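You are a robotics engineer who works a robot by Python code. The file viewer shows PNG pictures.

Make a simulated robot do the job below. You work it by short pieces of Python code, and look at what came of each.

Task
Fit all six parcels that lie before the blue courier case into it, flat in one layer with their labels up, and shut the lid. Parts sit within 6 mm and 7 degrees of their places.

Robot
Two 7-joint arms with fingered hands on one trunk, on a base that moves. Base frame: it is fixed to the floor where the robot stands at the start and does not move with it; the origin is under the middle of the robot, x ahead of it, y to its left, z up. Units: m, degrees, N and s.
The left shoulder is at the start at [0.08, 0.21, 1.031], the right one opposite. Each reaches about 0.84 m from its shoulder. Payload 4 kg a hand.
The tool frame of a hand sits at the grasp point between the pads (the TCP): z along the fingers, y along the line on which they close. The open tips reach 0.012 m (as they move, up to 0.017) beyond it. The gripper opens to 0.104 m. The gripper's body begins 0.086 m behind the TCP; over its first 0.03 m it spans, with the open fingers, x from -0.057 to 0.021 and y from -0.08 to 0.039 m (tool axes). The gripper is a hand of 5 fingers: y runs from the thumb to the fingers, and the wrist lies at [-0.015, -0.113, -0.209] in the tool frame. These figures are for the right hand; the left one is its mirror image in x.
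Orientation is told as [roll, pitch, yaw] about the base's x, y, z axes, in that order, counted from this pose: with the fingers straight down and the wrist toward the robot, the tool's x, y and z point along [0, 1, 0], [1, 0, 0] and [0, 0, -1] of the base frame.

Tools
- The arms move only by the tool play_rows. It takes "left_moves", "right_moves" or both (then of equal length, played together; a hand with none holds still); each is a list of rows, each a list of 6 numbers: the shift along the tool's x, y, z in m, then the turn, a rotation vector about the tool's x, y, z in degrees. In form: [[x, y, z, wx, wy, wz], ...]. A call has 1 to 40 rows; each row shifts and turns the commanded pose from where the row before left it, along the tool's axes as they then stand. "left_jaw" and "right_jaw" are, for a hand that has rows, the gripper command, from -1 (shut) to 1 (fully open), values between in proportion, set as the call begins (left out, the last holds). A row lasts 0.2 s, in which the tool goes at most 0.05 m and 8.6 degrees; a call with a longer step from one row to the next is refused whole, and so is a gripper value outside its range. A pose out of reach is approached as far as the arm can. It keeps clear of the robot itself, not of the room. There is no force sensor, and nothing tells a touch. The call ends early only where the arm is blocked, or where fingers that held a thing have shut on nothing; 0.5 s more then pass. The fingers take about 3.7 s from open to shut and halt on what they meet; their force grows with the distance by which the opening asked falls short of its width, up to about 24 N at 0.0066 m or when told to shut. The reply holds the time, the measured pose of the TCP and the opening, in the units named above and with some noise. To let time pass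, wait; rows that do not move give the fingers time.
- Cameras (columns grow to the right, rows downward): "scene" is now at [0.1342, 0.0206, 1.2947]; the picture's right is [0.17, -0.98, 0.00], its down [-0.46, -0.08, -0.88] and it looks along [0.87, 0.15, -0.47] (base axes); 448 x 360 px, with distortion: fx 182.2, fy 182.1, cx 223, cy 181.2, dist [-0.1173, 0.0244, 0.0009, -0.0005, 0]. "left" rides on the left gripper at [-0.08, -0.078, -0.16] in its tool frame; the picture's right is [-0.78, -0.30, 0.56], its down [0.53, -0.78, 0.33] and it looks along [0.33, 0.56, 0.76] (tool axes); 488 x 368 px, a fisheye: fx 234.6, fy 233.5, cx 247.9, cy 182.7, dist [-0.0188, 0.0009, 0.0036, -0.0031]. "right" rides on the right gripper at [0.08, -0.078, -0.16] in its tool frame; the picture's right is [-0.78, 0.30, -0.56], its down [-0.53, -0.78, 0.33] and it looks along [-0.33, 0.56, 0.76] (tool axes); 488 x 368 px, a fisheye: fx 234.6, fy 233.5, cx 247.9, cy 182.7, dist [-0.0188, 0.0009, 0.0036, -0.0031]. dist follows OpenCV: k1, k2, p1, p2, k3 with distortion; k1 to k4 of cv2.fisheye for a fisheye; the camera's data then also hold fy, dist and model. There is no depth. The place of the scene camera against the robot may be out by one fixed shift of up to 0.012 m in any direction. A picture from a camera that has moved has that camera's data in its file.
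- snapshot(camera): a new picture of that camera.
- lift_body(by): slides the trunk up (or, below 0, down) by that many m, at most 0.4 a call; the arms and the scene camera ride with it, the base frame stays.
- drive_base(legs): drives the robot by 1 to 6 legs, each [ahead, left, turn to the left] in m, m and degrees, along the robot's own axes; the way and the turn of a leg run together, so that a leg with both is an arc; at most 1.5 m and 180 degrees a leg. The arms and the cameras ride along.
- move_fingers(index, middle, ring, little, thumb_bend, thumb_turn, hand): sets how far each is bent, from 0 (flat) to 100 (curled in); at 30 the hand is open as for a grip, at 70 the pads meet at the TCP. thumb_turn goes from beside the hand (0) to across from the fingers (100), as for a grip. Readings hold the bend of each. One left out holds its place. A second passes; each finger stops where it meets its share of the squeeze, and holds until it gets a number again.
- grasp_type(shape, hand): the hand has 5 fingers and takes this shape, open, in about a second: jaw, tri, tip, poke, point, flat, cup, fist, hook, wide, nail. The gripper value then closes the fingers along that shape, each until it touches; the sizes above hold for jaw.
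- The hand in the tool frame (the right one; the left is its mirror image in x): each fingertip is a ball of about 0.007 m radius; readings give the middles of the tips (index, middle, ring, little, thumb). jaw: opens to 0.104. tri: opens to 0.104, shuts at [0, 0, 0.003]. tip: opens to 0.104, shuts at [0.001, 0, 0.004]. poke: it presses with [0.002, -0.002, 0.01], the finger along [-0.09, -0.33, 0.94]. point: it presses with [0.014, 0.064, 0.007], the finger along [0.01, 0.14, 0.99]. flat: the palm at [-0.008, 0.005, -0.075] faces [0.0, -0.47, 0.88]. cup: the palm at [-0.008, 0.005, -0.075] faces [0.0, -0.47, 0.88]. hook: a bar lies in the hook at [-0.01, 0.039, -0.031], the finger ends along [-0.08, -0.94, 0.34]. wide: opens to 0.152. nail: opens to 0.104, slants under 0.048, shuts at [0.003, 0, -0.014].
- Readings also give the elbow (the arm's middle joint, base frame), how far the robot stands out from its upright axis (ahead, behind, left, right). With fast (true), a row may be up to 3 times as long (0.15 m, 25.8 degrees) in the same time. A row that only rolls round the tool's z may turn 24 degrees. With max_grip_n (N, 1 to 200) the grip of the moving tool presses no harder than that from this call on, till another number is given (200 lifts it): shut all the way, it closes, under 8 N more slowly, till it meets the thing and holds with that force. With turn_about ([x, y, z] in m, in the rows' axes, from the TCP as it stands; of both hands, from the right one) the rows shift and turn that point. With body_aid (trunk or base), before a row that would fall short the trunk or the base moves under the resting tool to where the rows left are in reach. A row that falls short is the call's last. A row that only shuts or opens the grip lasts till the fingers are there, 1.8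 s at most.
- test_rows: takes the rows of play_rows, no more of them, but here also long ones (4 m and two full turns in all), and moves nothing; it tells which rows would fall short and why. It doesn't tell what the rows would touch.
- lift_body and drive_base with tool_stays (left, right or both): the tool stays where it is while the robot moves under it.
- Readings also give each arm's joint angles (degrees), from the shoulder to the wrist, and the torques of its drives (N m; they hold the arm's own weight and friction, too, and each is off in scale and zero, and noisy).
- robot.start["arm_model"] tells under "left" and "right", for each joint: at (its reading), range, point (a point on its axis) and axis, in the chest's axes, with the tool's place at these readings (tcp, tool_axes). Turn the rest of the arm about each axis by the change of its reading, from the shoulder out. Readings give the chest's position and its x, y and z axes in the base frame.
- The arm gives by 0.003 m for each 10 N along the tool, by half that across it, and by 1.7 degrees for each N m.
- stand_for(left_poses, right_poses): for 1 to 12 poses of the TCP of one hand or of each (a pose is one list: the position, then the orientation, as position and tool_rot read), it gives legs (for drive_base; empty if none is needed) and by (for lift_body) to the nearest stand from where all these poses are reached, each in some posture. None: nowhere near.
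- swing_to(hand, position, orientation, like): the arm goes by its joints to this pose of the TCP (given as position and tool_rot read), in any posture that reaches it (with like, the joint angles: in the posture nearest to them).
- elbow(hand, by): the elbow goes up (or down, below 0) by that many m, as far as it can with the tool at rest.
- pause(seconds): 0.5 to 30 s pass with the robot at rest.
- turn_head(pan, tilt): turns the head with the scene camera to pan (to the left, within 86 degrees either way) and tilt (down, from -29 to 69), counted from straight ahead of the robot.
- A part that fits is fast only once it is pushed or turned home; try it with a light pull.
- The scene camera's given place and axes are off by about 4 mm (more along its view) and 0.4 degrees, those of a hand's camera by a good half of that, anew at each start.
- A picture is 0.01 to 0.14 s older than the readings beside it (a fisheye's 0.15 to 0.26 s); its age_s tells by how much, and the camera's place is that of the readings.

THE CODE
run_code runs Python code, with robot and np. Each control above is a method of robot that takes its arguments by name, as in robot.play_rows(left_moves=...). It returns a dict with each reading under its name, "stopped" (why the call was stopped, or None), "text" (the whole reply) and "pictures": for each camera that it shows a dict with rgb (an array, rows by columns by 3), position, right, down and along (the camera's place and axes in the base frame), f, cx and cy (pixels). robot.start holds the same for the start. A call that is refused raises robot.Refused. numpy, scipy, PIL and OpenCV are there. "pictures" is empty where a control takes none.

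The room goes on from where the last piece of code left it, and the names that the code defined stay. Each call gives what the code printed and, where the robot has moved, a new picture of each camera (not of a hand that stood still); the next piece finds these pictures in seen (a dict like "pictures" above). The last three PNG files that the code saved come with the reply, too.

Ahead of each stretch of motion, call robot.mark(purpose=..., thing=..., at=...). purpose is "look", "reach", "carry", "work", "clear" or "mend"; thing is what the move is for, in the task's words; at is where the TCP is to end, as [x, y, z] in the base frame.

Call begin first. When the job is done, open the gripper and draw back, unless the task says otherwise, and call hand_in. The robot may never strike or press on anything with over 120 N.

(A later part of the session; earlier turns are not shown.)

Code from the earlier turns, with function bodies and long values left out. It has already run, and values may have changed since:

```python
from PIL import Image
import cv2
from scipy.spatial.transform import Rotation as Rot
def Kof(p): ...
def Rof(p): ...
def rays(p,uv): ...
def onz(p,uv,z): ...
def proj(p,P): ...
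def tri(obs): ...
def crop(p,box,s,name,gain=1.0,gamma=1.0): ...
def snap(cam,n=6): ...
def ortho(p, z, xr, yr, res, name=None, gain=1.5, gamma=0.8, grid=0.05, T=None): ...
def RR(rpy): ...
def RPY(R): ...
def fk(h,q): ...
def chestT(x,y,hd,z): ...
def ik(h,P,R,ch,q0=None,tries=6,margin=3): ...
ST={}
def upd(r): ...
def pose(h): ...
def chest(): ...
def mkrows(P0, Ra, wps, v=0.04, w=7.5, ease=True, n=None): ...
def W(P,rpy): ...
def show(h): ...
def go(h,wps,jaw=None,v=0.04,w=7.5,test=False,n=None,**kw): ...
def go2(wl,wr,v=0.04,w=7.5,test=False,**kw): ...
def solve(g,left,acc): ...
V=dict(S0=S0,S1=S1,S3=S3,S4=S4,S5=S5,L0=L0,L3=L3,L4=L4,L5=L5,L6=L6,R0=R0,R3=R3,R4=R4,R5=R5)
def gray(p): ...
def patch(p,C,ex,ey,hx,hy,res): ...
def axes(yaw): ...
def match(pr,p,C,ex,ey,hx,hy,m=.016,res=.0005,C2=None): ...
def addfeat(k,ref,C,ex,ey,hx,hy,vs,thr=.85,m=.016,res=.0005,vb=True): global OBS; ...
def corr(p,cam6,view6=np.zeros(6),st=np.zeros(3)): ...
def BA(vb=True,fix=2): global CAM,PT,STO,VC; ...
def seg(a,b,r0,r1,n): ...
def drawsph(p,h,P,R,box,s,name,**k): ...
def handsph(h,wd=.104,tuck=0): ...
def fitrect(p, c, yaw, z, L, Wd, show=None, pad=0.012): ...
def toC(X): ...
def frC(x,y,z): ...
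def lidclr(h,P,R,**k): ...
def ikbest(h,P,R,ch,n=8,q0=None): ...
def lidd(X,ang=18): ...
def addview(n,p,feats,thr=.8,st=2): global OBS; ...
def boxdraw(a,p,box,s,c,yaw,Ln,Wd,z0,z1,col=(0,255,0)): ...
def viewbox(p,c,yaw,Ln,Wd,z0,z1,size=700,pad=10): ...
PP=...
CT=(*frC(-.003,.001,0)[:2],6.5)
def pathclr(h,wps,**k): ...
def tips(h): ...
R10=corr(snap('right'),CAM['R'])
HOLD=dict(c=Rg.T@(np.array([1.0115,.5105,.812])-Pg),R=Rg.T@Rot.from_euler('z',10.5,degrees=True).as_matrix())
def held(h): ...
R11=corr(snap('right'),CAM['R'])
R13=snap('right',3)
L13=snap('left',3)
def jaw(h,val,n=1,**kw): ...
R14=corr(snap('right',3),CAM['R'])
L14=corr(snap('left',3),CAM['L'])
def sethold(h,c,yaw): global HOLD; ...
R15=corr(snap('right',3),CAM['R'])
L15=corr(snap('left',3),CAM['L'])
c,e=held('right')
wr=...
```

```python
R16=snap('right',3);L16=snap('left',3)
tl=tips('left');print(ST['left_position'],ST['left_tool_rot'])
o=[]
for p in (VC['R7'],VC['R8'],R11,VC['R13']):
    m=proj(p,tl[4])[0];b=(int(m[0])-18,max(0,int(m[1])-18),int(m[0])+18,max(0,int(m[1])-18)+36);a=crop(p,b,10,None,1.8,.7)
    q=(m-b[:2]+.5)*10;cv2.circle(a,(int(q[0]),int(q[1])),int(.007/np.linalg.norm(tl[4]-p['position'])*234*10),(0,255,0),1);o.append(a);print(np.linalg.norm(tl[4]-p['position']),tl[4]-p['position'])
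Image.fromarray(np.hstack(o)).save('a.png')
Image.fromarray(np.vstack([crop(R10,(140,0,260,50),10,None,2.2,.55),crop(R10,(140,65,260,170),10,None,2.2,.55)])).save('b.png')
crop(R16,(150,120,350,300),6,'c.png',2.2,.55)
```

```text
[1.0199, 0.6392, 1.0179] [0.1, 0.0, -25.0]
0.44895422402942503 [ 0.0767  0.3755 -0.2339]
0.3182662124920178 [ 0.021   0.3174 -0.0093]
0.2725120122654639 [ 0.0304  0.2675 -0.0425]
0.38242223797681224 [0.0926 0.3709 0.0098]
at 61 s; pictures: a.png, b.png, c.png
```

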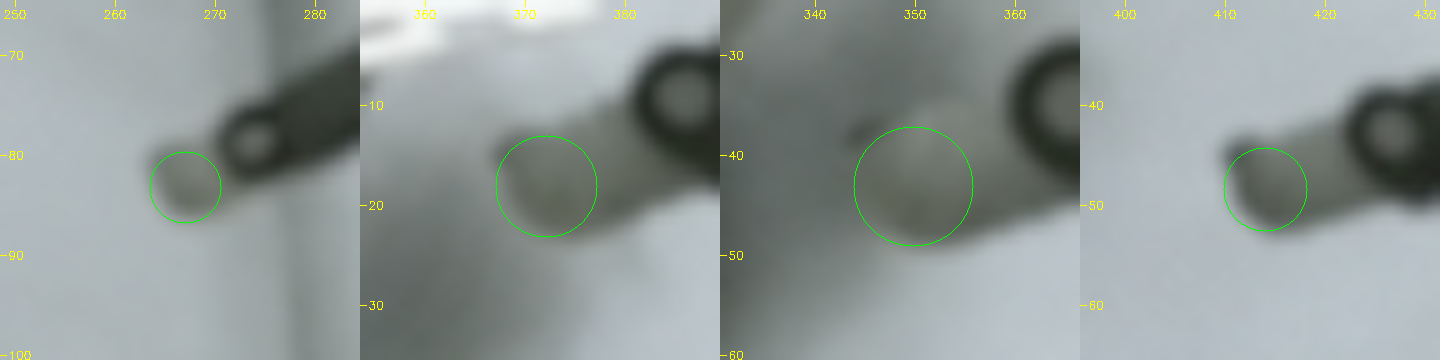

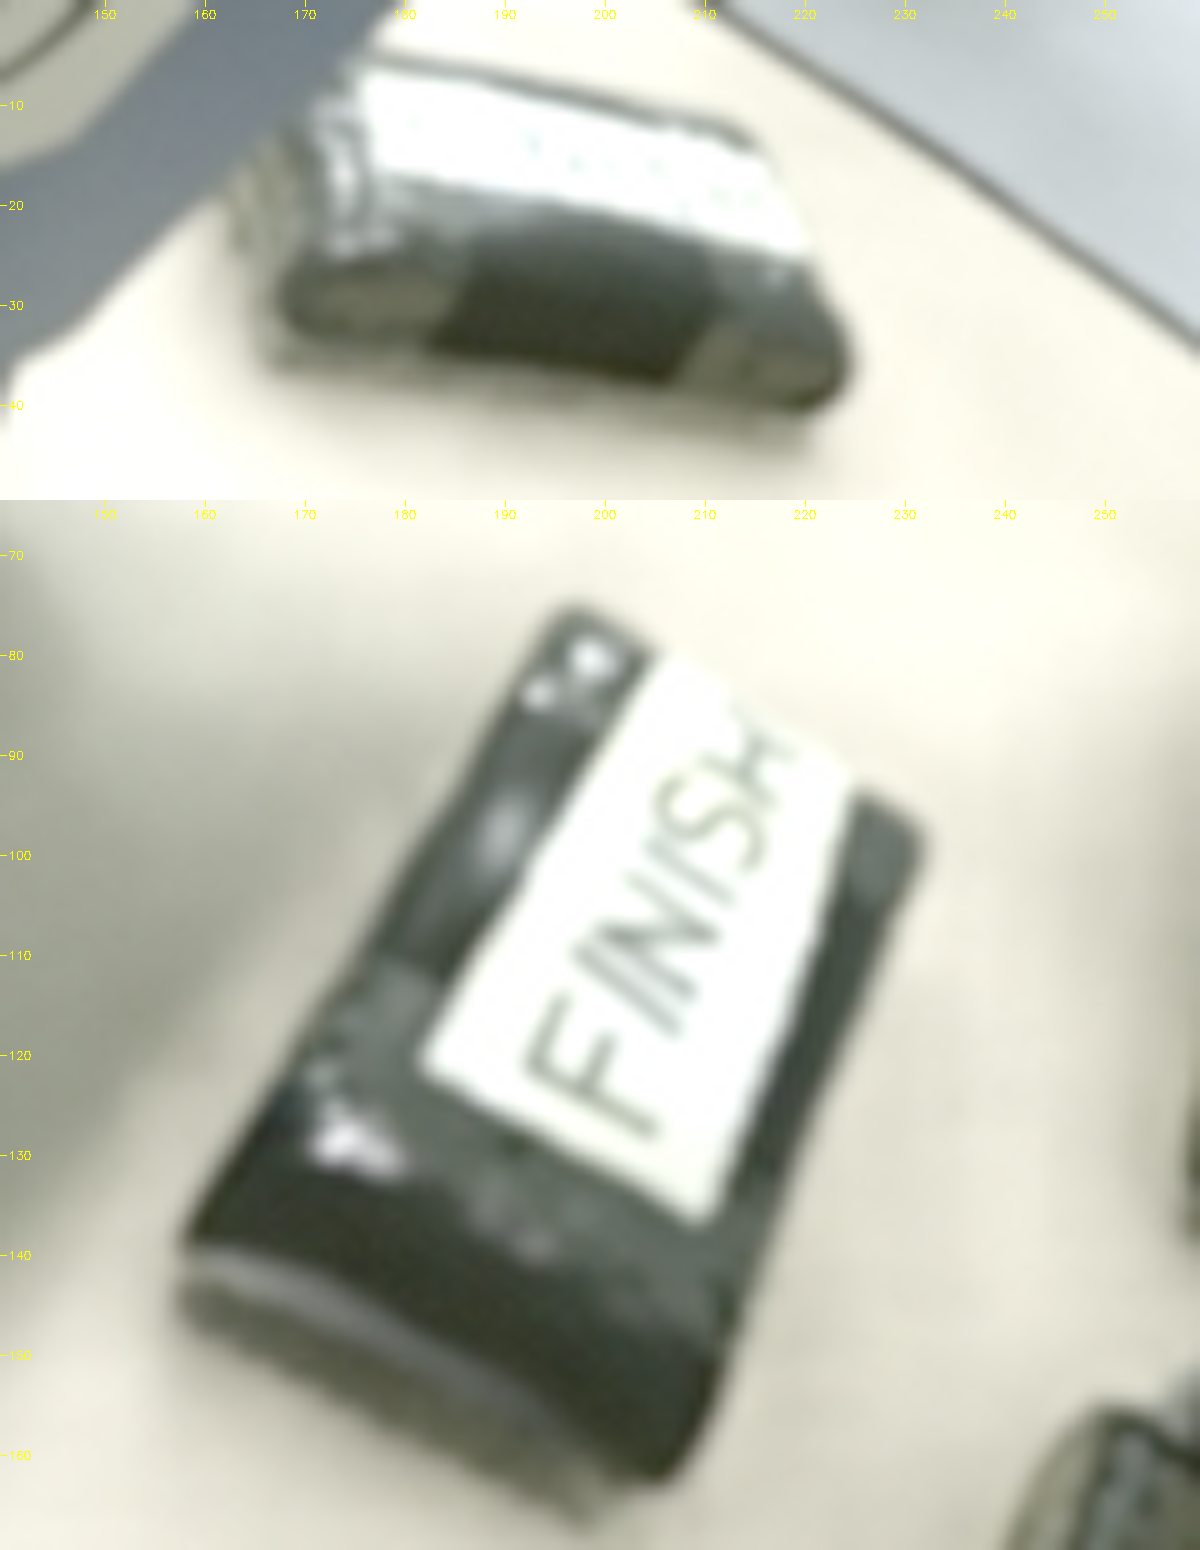

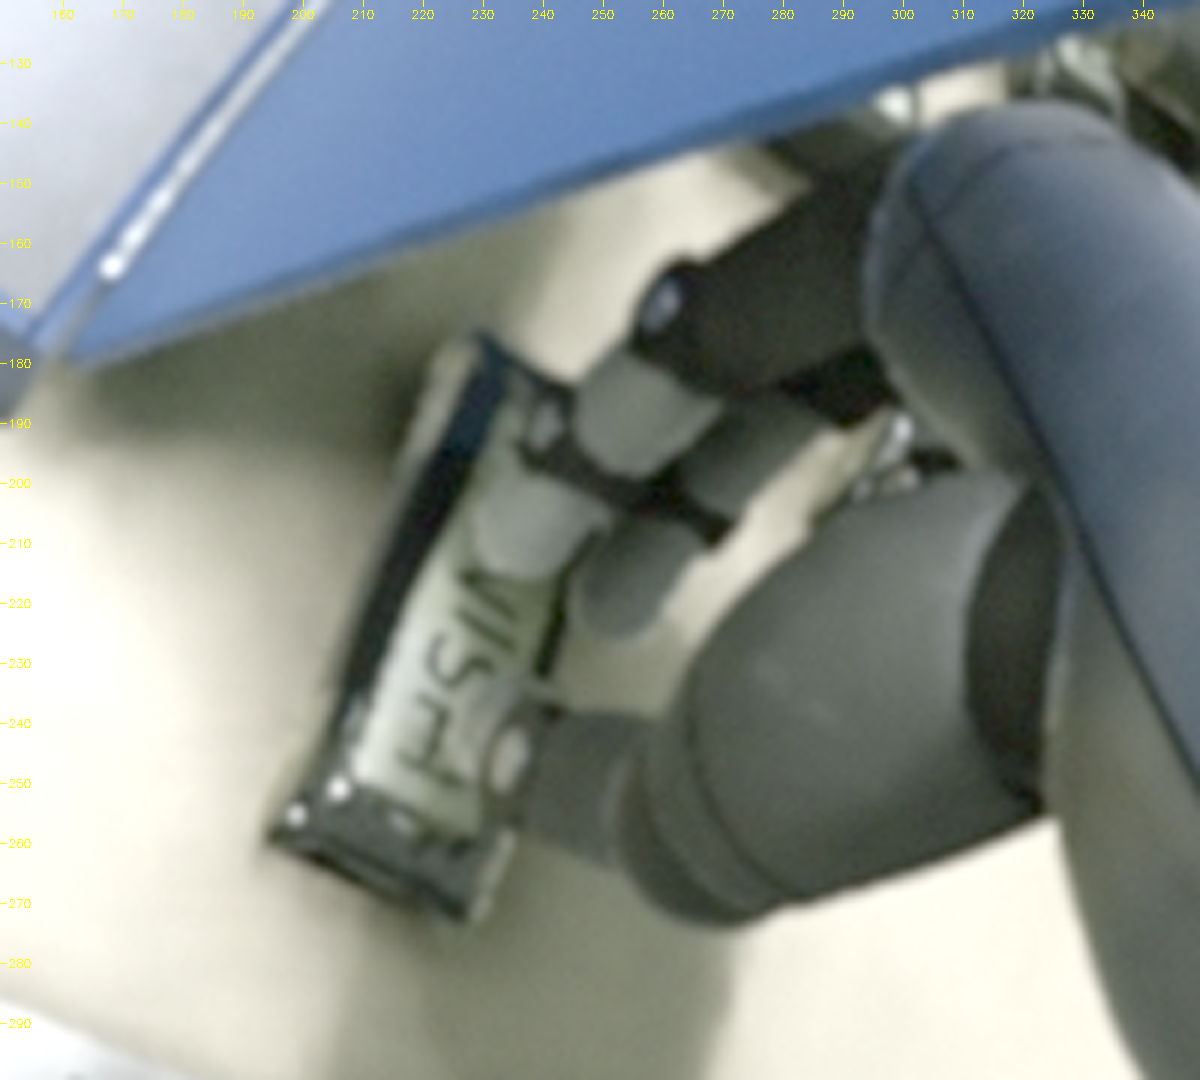

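```python
P,R=pose('right');q=corr(R16,CAM['R']);CTOOL=dict(q);CTOOL['position']=R.T@(q['position']-P)
CTOOL['right'],CTOOL['down'],CTOOL['along']=(R.T@Rof(q)).T
def onx(uv,x):
    d=rays(CTOOL,uv)[0];o=CTOOL['position'];return o+d*(x-o[0])/d[0]
print('IP open17',onx((222.5,290),.008),'IP 30',onx((222,282),.008),'IP K',onx((223,282.5),.007),'IP L',onx((223,277),.008),'IP~30mm',onx((234,246),.008))
print('index DIP,PIP ~30mm',onx((240,191),.016),onx((260,170),.019),'tip',onx((236,208),.008),'thumb tip',onx((232,241),0))
addview('R16',R16,'lock');addview('L16',L16,'M G tabBL')
V['R9']=None;del V['R9']
BA(vb=False)
for k in 'SLR':print(k,CAM[k][:3]*1000,np.degrees(CAM[k][3:]))
for k in 'A B G K L M lock tabFL tabBL brdBL'.split():print(k,PT[k])
a=[ortho(VC[v],.82,(.88,.97),(.31,.45),.0002,None,2,.6,.01) for v in ('R13','R16')]
Image.fromarray(np.hstack(a)).save('a.png')
def casedraw(p,box,s,name=None,zf=.803,zr=.831,zt=.799,parc=''):
    a=crop(p,box,s,None,1.9,.6);b=np.array(box)
    boxdraw(a,p,b,s,CT[:2],CT[2],.2,.152,zf,zr);boxdraw(a,p,b,s,CT[:2],CT[2],.208,.16,zt,zr,(255,255,0))
    boxdraw(a,p,b,s,frC(-.051,.006,0),CT[2],.037,.05,zf,zr,(255,0,0))
    if name:Image.fromarray(a).save(name)
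    return a
casedraw(VC['R13'],(20,5,260,205),6,'b.png')
```

```text
IP open17 [ 0.008  -0.0598 -0.026 ] IP 30 [ 0.008  -0.0543 -0.0214] IP K [ 0.007  -0.0542 -0.021 ] IP L [ 0.008  -0.0506 -0.0203] IP~30mm [ 0.008  -0.0269 -0.0197]
index DIP,PIP ~30mm [ 0.016   0.0189 -0.0124] [ 0.019   0.0255 -0.0398] tip [0.008  0.0114 0.0012] thumb tip [ 0.     -0.0157  0.0029]
R16 lock 0.88 [-1.1  3.9  0. ]
L16 M 0.98 [-3.1 -0.5  0. ]
L16 G 0.97 [-3.2 -0.5  0. ]
L16 tabBL 0.99 [-4.4 -1.8  0. ]
S [ 1.3374  6.1337 -4.5925] [-0.077  -0.1051  0.1695]
L [-2.0402  0.2961  0.1911] [-0.2311  0.0249 -0.0936]
R [-0.2383  0.9934  1.9283] [-0.0188  0.127  -0.2995]
A [0.8021 0.0325 0.8221]
B [ 0.72   -0.0144  0.8269]
G [0.8132 0.6738 0.8227]
K [0.9915 0.4391 0.8233]
L [0.9206 0.3803 0.8206]
M [0.9231 0.5653 0.8262]
lock [0.7064 0.4553 0.8326]
tabFL [0.4711 0.7167 0.7993]
tabBL [1.1099 0.8724 0.7991]
brdBL [1.0365 0.3257 0.8062]
at 61 s; pictures: a.png, b.png
```

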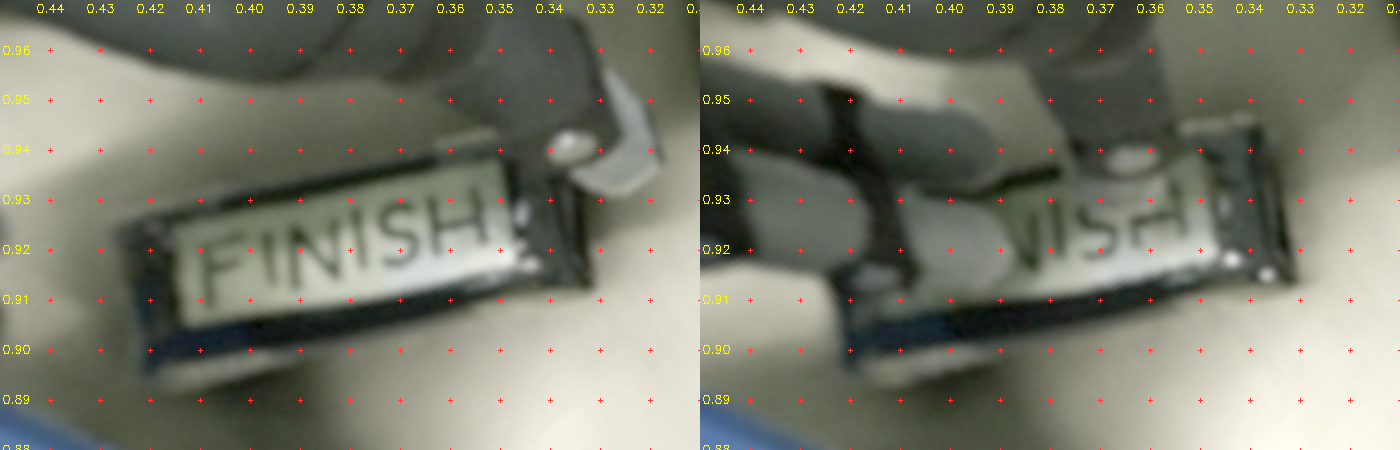

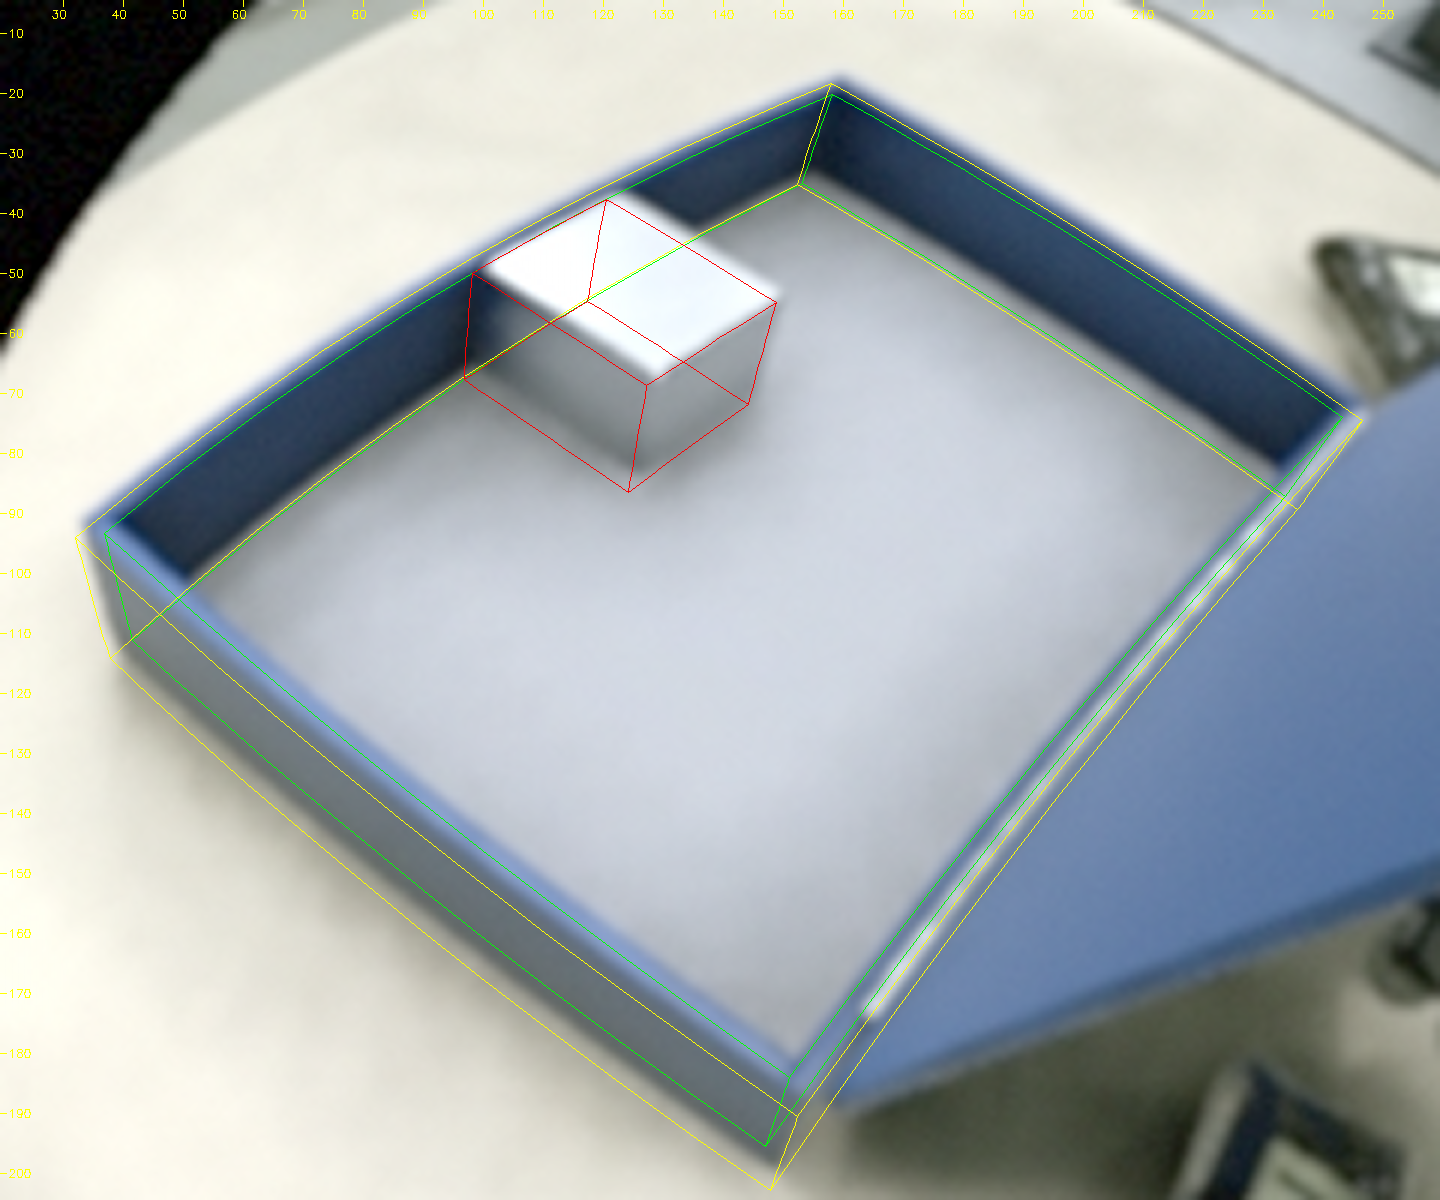

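```python
robot.mark(purpose="mend",thing="90 mm parcel that slipped from the pinch",at=[.921,.381,.811])
jaw('right',1,2)
if ST['right_fingertips'][0][1]<.058: jaw('right',1,1)
if ST['right_fingertips'][0][1]>=.058:
    go('right',[W([.9215,.381,.835],[2,0,100.8]),W([.9205,.381,.8115],[1,0,100.8])],v=.01);print(tips('right'))
    jaw('right',-1,2,max_grip_n=8);print(tips('right'))
    R17=corr(snap('right',2),CAM['R'])
    Image.fromarray(viewbox(R17,*PP['L'],.80,.8205,900,30)).save('a.png')
```

```text
right stopped: None [0.9253, 0.3731, 0.8455] [2.7, 0.2, 100.1] w 0.1028 q [34.6, 59.4, -82.9, 66.9, 93.0, -66.6, -62.9] bend [30.0, 30.0, 95.0, 96.0, 30.0, 97.0] tq [0.37, 17.17, 4.16, 3.67, 0.83, 0.36, -0.1]
[[0.0082, 0.0582, 0.003], [-0.0088, 0.0601, 0.0038], [-0.0253, -0.007, -0.0543], [-0.0362, -0.009, -0.0626], [-0.0001, -0.0606, 0.0018]]
right stopped: None [0.9197, 0.3808, 0.8118] [1.2, 0.1, 100.8] w 0.1028 q [33.5, 55.6, -83.7, 64.6, 90.6, -63.2, -66.4] bend [30.0, 30.0, 95.0, 96.0, 30.0, 97.0] tq [-0.21, 16.53, 3.8, 3.68, 0.82, 0.42, -0.15]
[[0.9007 0.4364 0.8089]
 [0.917  0.4415 0.8077]
 [0.947  0.379  0.8656]
 [0.9582 0.3791 0.8736]
 [0.9311 0.3213 0.8101]]
right stopped: None [0.9197, 0.3808, 0.8123] [1.2, 0.2, 100.8] w 0.0933 q [33.4, 55.7, -83.7, 64.7, 90.5, -63.2, -66.2] bend [34.0, 36.0, 100.0, 100.0, 34.0, 98.0] tq [0.46, 15.96, 3.46, 3.85, 0.78, 0.45, -0.12]
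[[0.0083, 0.0535, 0.0047], [-0.0091, 0.0521, 0.0042], [-0.0254, -0.0072, -0.0621], [-0.0358, -0.0076, -0.0676], [0.0003, -0.0545, 0.0021]]
[[0.9014 0.4318 0.8076]
 [0.9188 0.4337 0.8077]
 [0.9472 0.3789 0.8739]
 [0.9576 0.3805 0.8792]
 [0.9296 0.3272 0.8104]]
at 66 s; pictures: scene, right, a.png
```

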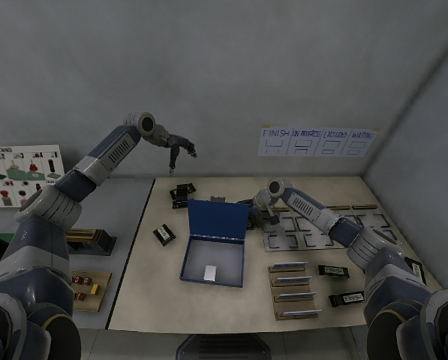

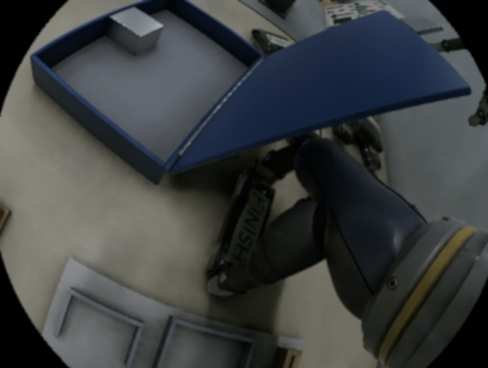

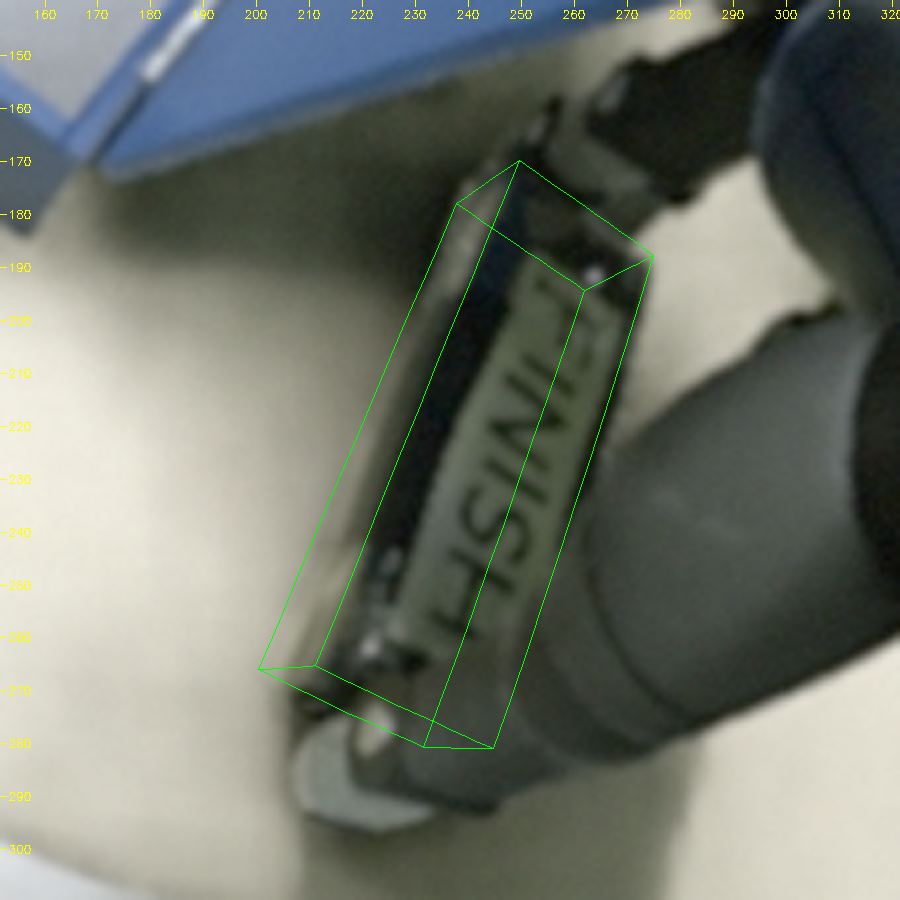

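```python
sethold('right',[.9205,.3805,.810],10.8)
robot.mark(purpose="carry",thing="90 mm parcel to the right wall of the case",at=list(map(float,frC(.008,-.078,.817))))
go('right',[W([.924,.379,.838],[2,0,100.8])],v=.008);print(ST['right_fingertips'])
R18=corr(snap('right',2),CAM['R']);L18=corr(snap('left',2),CAM['L'])
c,e=held('right');print(c,e)
Image.fromarray(np.hstack([viewbox(p,c,e[2],.093,.03,c[2]-.01,c[2]+.01,700,30) for p in(L18,R18)])).save('a.png')
wr=[W([.93,.31,.862],[3,0,98]),W([.895,.27,.90],[2,0,78]),W([.81,.285,.905],[1,0,42]),W(frC(-.005,-.09,.88),[1,0,12]),W(frC(.002,-.078,.853),[1,0,6.5])]
print(pathclr('right',wr,wd=.094,tuck=2));print(go('right',wr,test=True))
```

```text
[-0.0008 -0.0004  0.0023]
right stopped: None [0.925, 0.3796, 0.8367] [1.8, -0.4, 100.7] w 0.0935 q [33.9, 57.6, -81.9, 66.3, 91.5, -66.0, -64.6] bend [33.0, 36.0, 100.0, 100.0, 34.0, 98.0] tq [0.35, 17.24, 3.98, 3.99, 0.9, 0.35, -0.12]
[[0.0083, 0.0535, 0.0047], [-0.0091, 0.0521, 0.0042], [-0.0247, -0.0041, -0.0654], [-0.0368, -0.0059, -0.0711], [0.0003, -0.0545, 0.0021]]
[0.9258 0.3793 0.8344] [ 0.6     0.6    10.7042]
(16, [0.008, 0.024, -0.077])
every row is in reach
right fingertips at the last pose, as now bent (base frame): [[0.82, 0.391, 0.849], [0.82, 0.374, 0.849], [0.766, 0.351, 0.918], [0.766, 0.339, 0.924], [0.714, 0.371, 0.85]]
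at 67 s; pictures: scene, right, a.png
```

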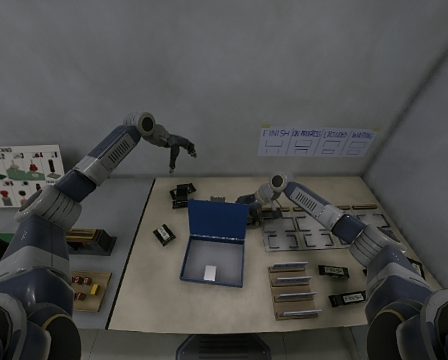

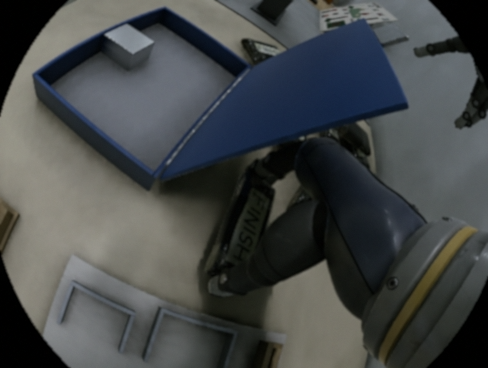

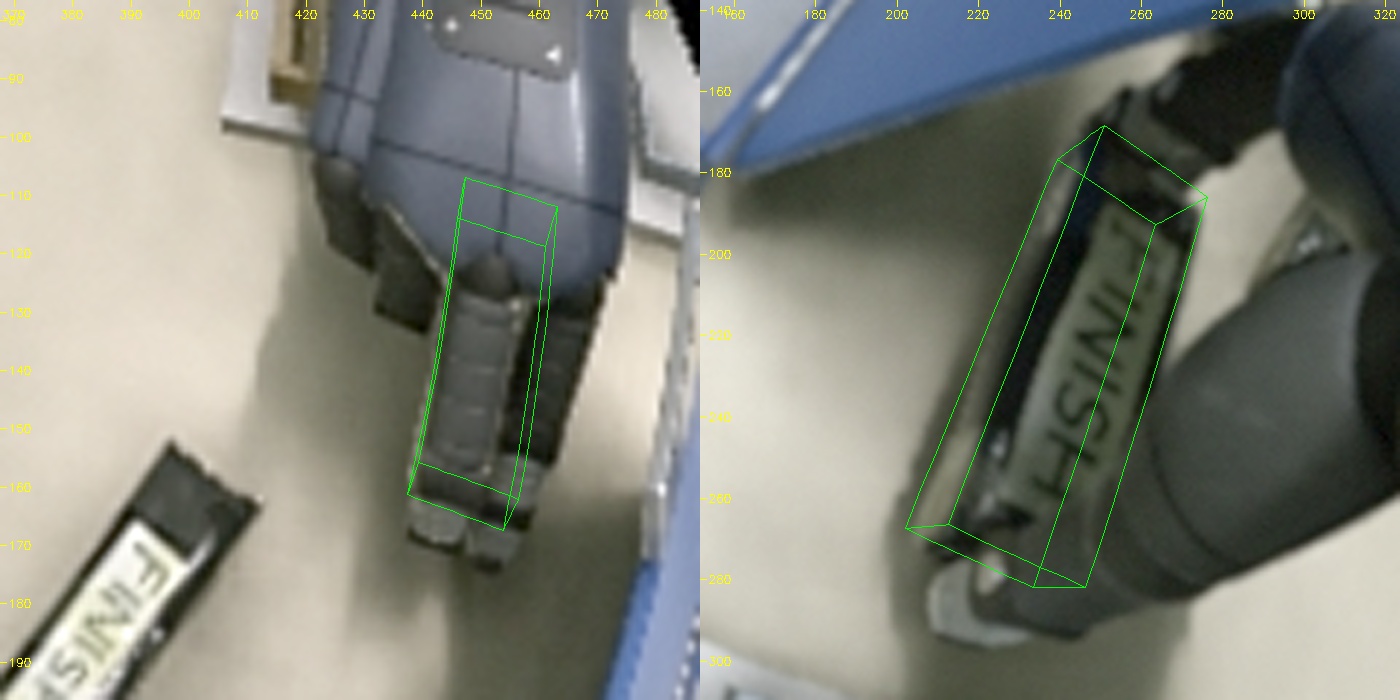

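```python
go('right',wr,v=.025,w=7);print(ST['right_fingertips'],ST['right_elbow'])
R19=snap('right',3);S19=snap('scene',3);addview('R19',R19,'lock G');addview('S19',S19,'G tabFL tabBL')
casedraw(VC['R19'],(40,40,320,330),4,'a.png')
c,e=held('right');print(toC(c),e)
ortho(VC['R19'],.832,(-.1,.1),(-.125,.125),.0002,'b.png',1.8,.65,.01,CT)
```

```text
right stopped: None [0.7673, 0.3772, 0.8518] [1.0, 0.2, 6.7] w 0.0931 q [62.8, 13.3, -115.9, 116.5, -19.8, -91.2, 58.6] bend [34.0, 36.0, 100.0, 100.0, 34.0, 98.0] tq [0.86, 1.38, -0.28, 5.69, -0.53, 0.67, -0.14]
[[0.0083, 0.0535, 0.0047], [-0.0091, 0.0521, 0.0042], [-0.025, -0.0038, -0.0657], [-0.0368, -0.0059, -0.0711], [0.0009, -0.0533, 0.0032]] [0.5703, 0.0818, 0.9402]
R19 lock 0.82 [ 1.1 -1.2  0. ]
R19 G 0.95 [ 1.5 -0.7  0. ]
S19 G 0.94 [0.6 0.2 0. ]
S19 tabFL 0.88 [ 0.3 -0.1  0. ]
S19 tabBL 0.92 [-0.2  1.2  0. ]
[[ 0.0006 -0.0784  0.8495]] [ -0.      -0.2    -83.2993]
at 72 s; pictures: scene, right, a.png, b.png
```

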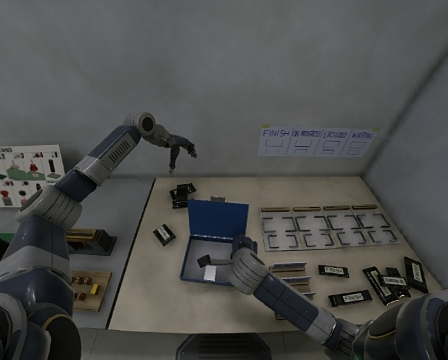

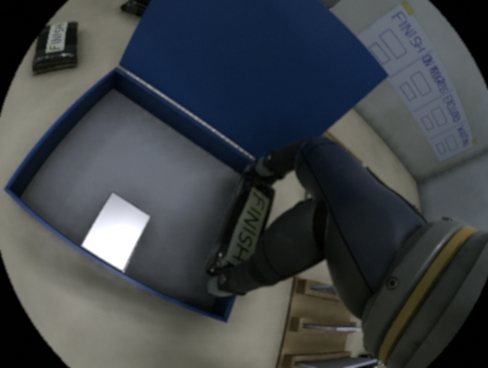

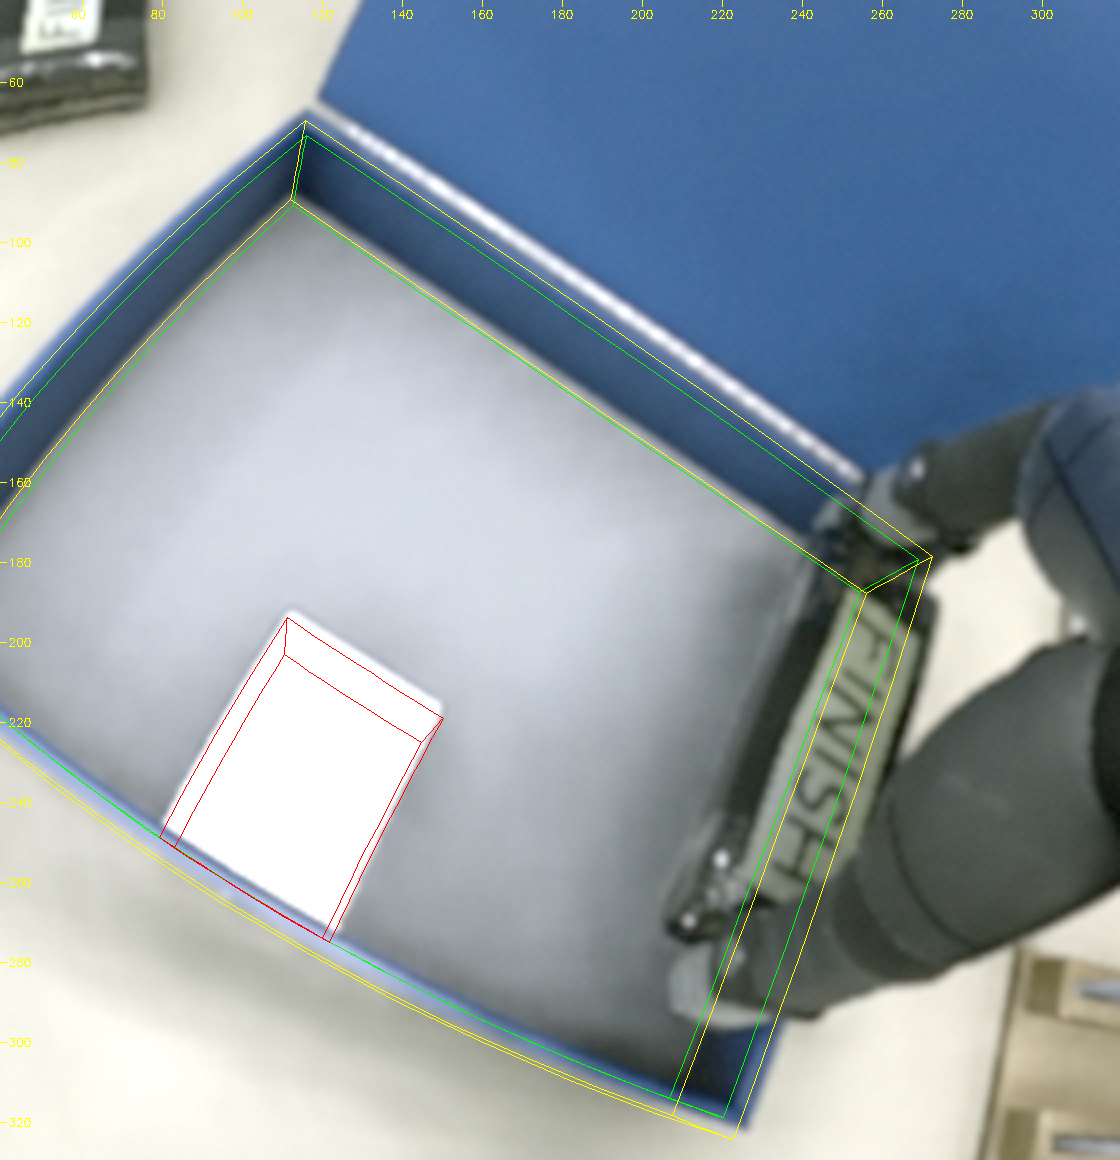

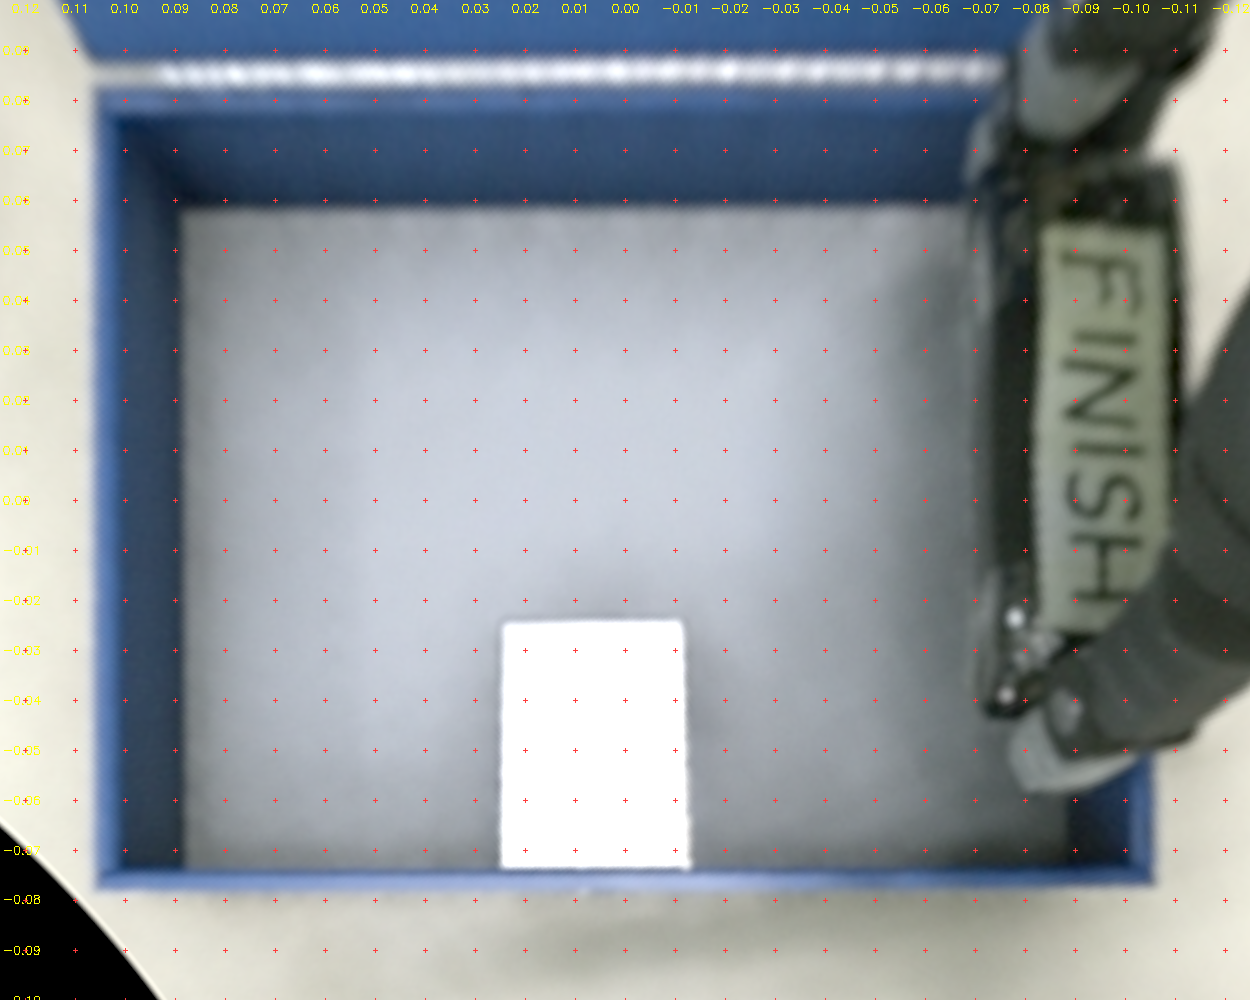

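```python
CT=(*frC(.001,0,0)[:2],6.6);pc=.0122
PL=dict(B=(0,6.5*pc),A=(-1.5*pc,3.5*pc),K=(4.5*pc,0),L=(2*pc,-6.5*pc),G=(.5*pc,-1.5*pc),M=(-4*pc,-4.5*pc))
go('right',[W(frC(.002,-.0765,.8185),[1,0.2,6.6])],v=.009);print(toC(tips('right')))
jaw('right',.95,2);print(toC(tips('right')))
R20=snap('right',3);addview('R20',R20,'lock G')
ortho(VC['R20'],.832,(-.1,.1),(-.125,.125),.0002,'a.png',1.8,.65,.01,CT)
ortho(VC['R20'],.817,(-.1,.1),(-.125,.025),.0002,'b.png',2.2,.6,.01,CT)
```

```text
right stopped: None [0.7692, 0.3784, 0.8203] [1.0, 0.2, 6.7] w 0.0936 q [64.0, 17.1, -120.5, 111.6, -18.5, -86.1, 65.2] bend [34.0, 36.0, 100.0, 100.0, 34.0, 98.0] tq [0.05, 0.63, 0.94, 5.71, -0.78, 0.42, -0.18]
[[ 0.0554 -0.0682  0.8156]
 [ 0.054  -0.0857  0.8158]
 [-0.0016 -0.1029  0.8856]
 [-0.0037 -0.1148  0.8908]
 [-0.0529 -0.0773  0.818 ]]
right stopped: None [0.7692, 0.3784, 0.8206] [0.9, 0.1, 6.3] w 0.0968 q [63.9, 16.7, -120.3, 111.5, -18.8, -86.5, 65.2] bend [31.0, 31.0, 96.0, 97.0, 34.0, 97.0] tq [0.25, 1.33, 0.67, 5.53, -0.7, 0.49, -0.09]
[[0.008, 0.0577, 0.0032], [-0.0083, 0.0573, 0.004], [-0.0249, -0.0076, -0.0557], [-0.0358, -0.0082, -0.063], [0.0001, -0.0578, 0.0023]]
[[ 0.0596 -0.069   0.8174]
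 [ 0.0591 -0.0853  0.8164]
 [-0.0057 -0.1025  0.8759]
 [-0.0064 -0.1135  0.883 ]
 [-0.0559 -0.0763  0.8184]]
R20 lock 0.8 [ 0.3 -1.7  0. ]
R20 G 0.55 [ 1.4 -4.   0. ]
at 76 s; pictures: scene, right, a.png, b.png
```

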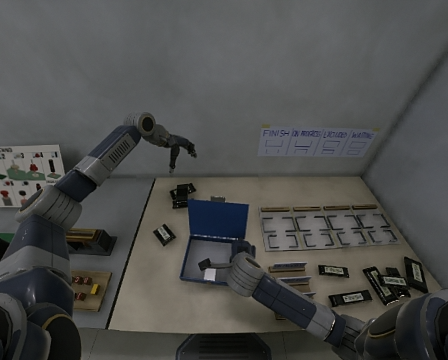

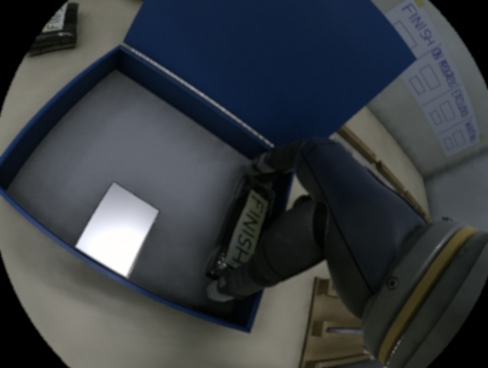

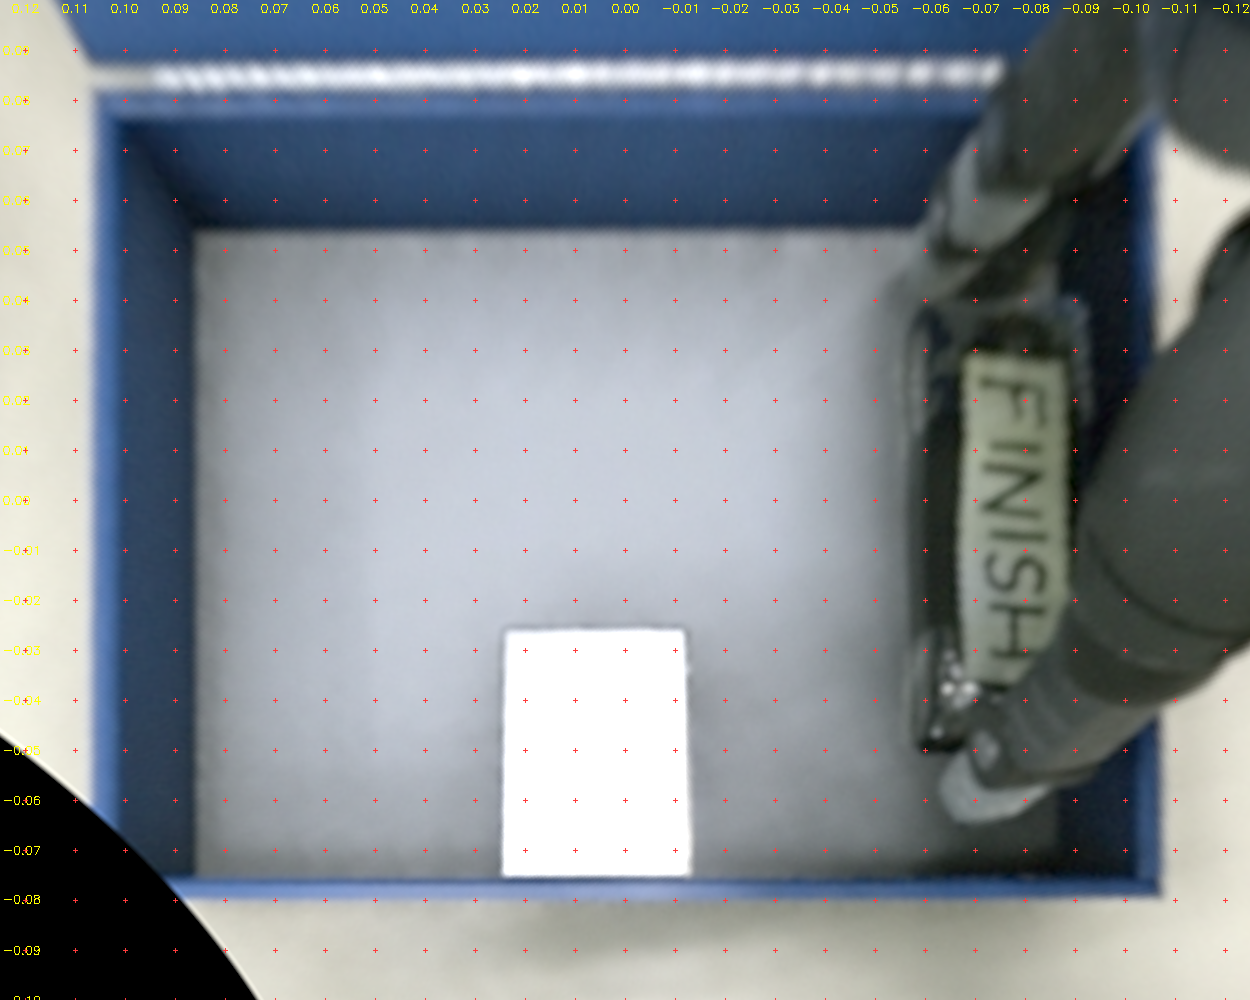

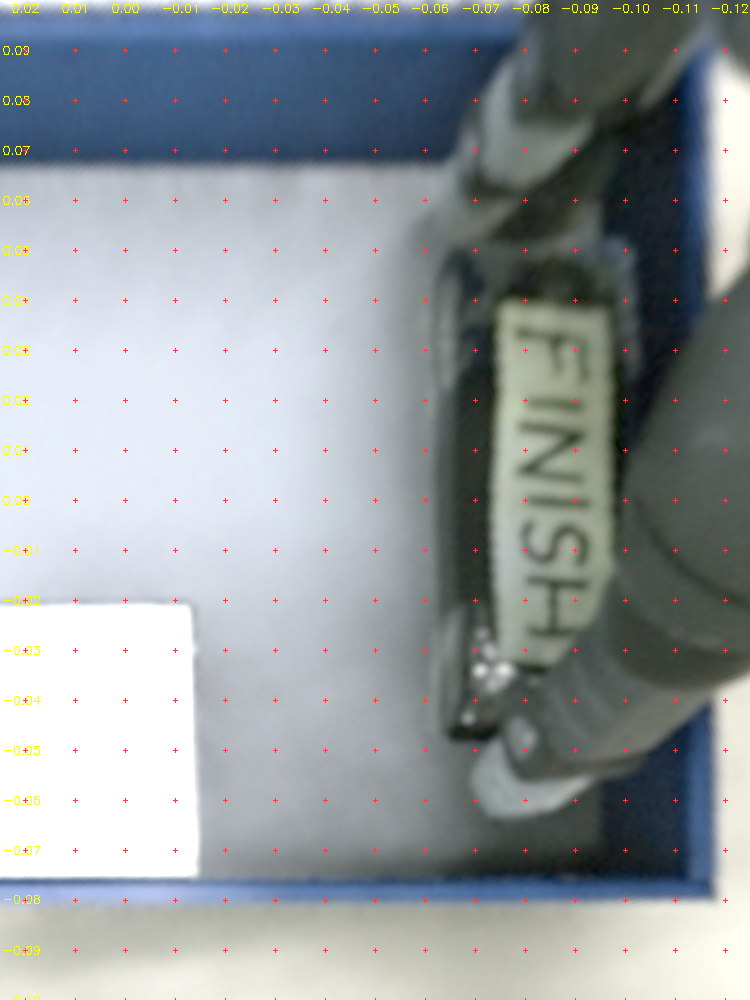

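```python
th=tips('right')[4];tl_=toC(th)[0];Rn=RR([0,-17,6.6])
P1=frC(tl_[0],tl_[1]-.0025,tl_[2])-Rn@np.array(ST['right_fingertips'][4])
P2=frC(-.0295,tl_[1]-.003,tl_[2])-Rn@np.array([0,-.0445,.003])
print(toC(P1),toC(P2),lidclr('right',P1,Rn,wd=.102,tuck=2),lidclr('right',P2,Rn,wd=.08,tuck=2),toC(P2+Rn@np.array([0,.0445,.004])))
robot.mark(purpose="work",thing="90 mm parcel, slid into the back right corner",at=list(map(float,P2)))
go('right',[(P1,Rn)],v=.01,w=5)
go('right',[(P2,Rn)],jaw=.44,n=6,max_grip_n=10);print(toC(tips('right')))
R21=snap('right',3);addview('R21',R21,'lock')
Image.fromarray(np.hstack([ortho(VC['R21'],z,(-.1,.1),(-.125,.025),.0002,None,2.2,.6,.01,CT) for z in(.835,.819)])).save('a.png')
```

```text
[[-0.0013 -0.0789  0.8375]] [[ 0.0122 -0.0793  0.8343]] (21, [-0.011, 0.058, 0.004]) (16, [-0.011, 0.047, 0.004]) [[ 0.0559 -0.0793  0.8435]]
right stopped: None [0.7681, 0.3759, 0.8372] [0.0, -17.3, 6.8] w 0.0969 q [58.5, 25.4, -135.2, 112.5, -36.6, -89.8, 85.3] bend [31.0, 31.0, 95.0, 96.0, 34.0, 97.0] tq [0.22, 2.66, 0.55, 5.14, -1.08, 0.01, -0.15]
right stopped: None [0.7786, 0.3775, 0.836] [-0.1, -16.9, 6.3] w 0.0751 q [58.5, 24.9, -132.6, 111.2, -35.7, -88.0, 84.1] bend [41.0, 41.0, 95.0, 96.0, 41.0, 99.0] tq [0.26, 3.13, 0.76, 5.35, -1.05, 0.04, -0.05]
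[[ 0.0542 -0.0694  0.8446]
 [ 0.0553 -0.0879  0.8458]
 [-0.012  -0.1031  0.8862]
 [-0.0153 -0.1143  0.8927]
 [-0.031  -0.0784  0.8202]]
R21 lock 0.65 [-4.5 -2.7  0. ]
at 78 s; pictures: scene, right, a.png
```

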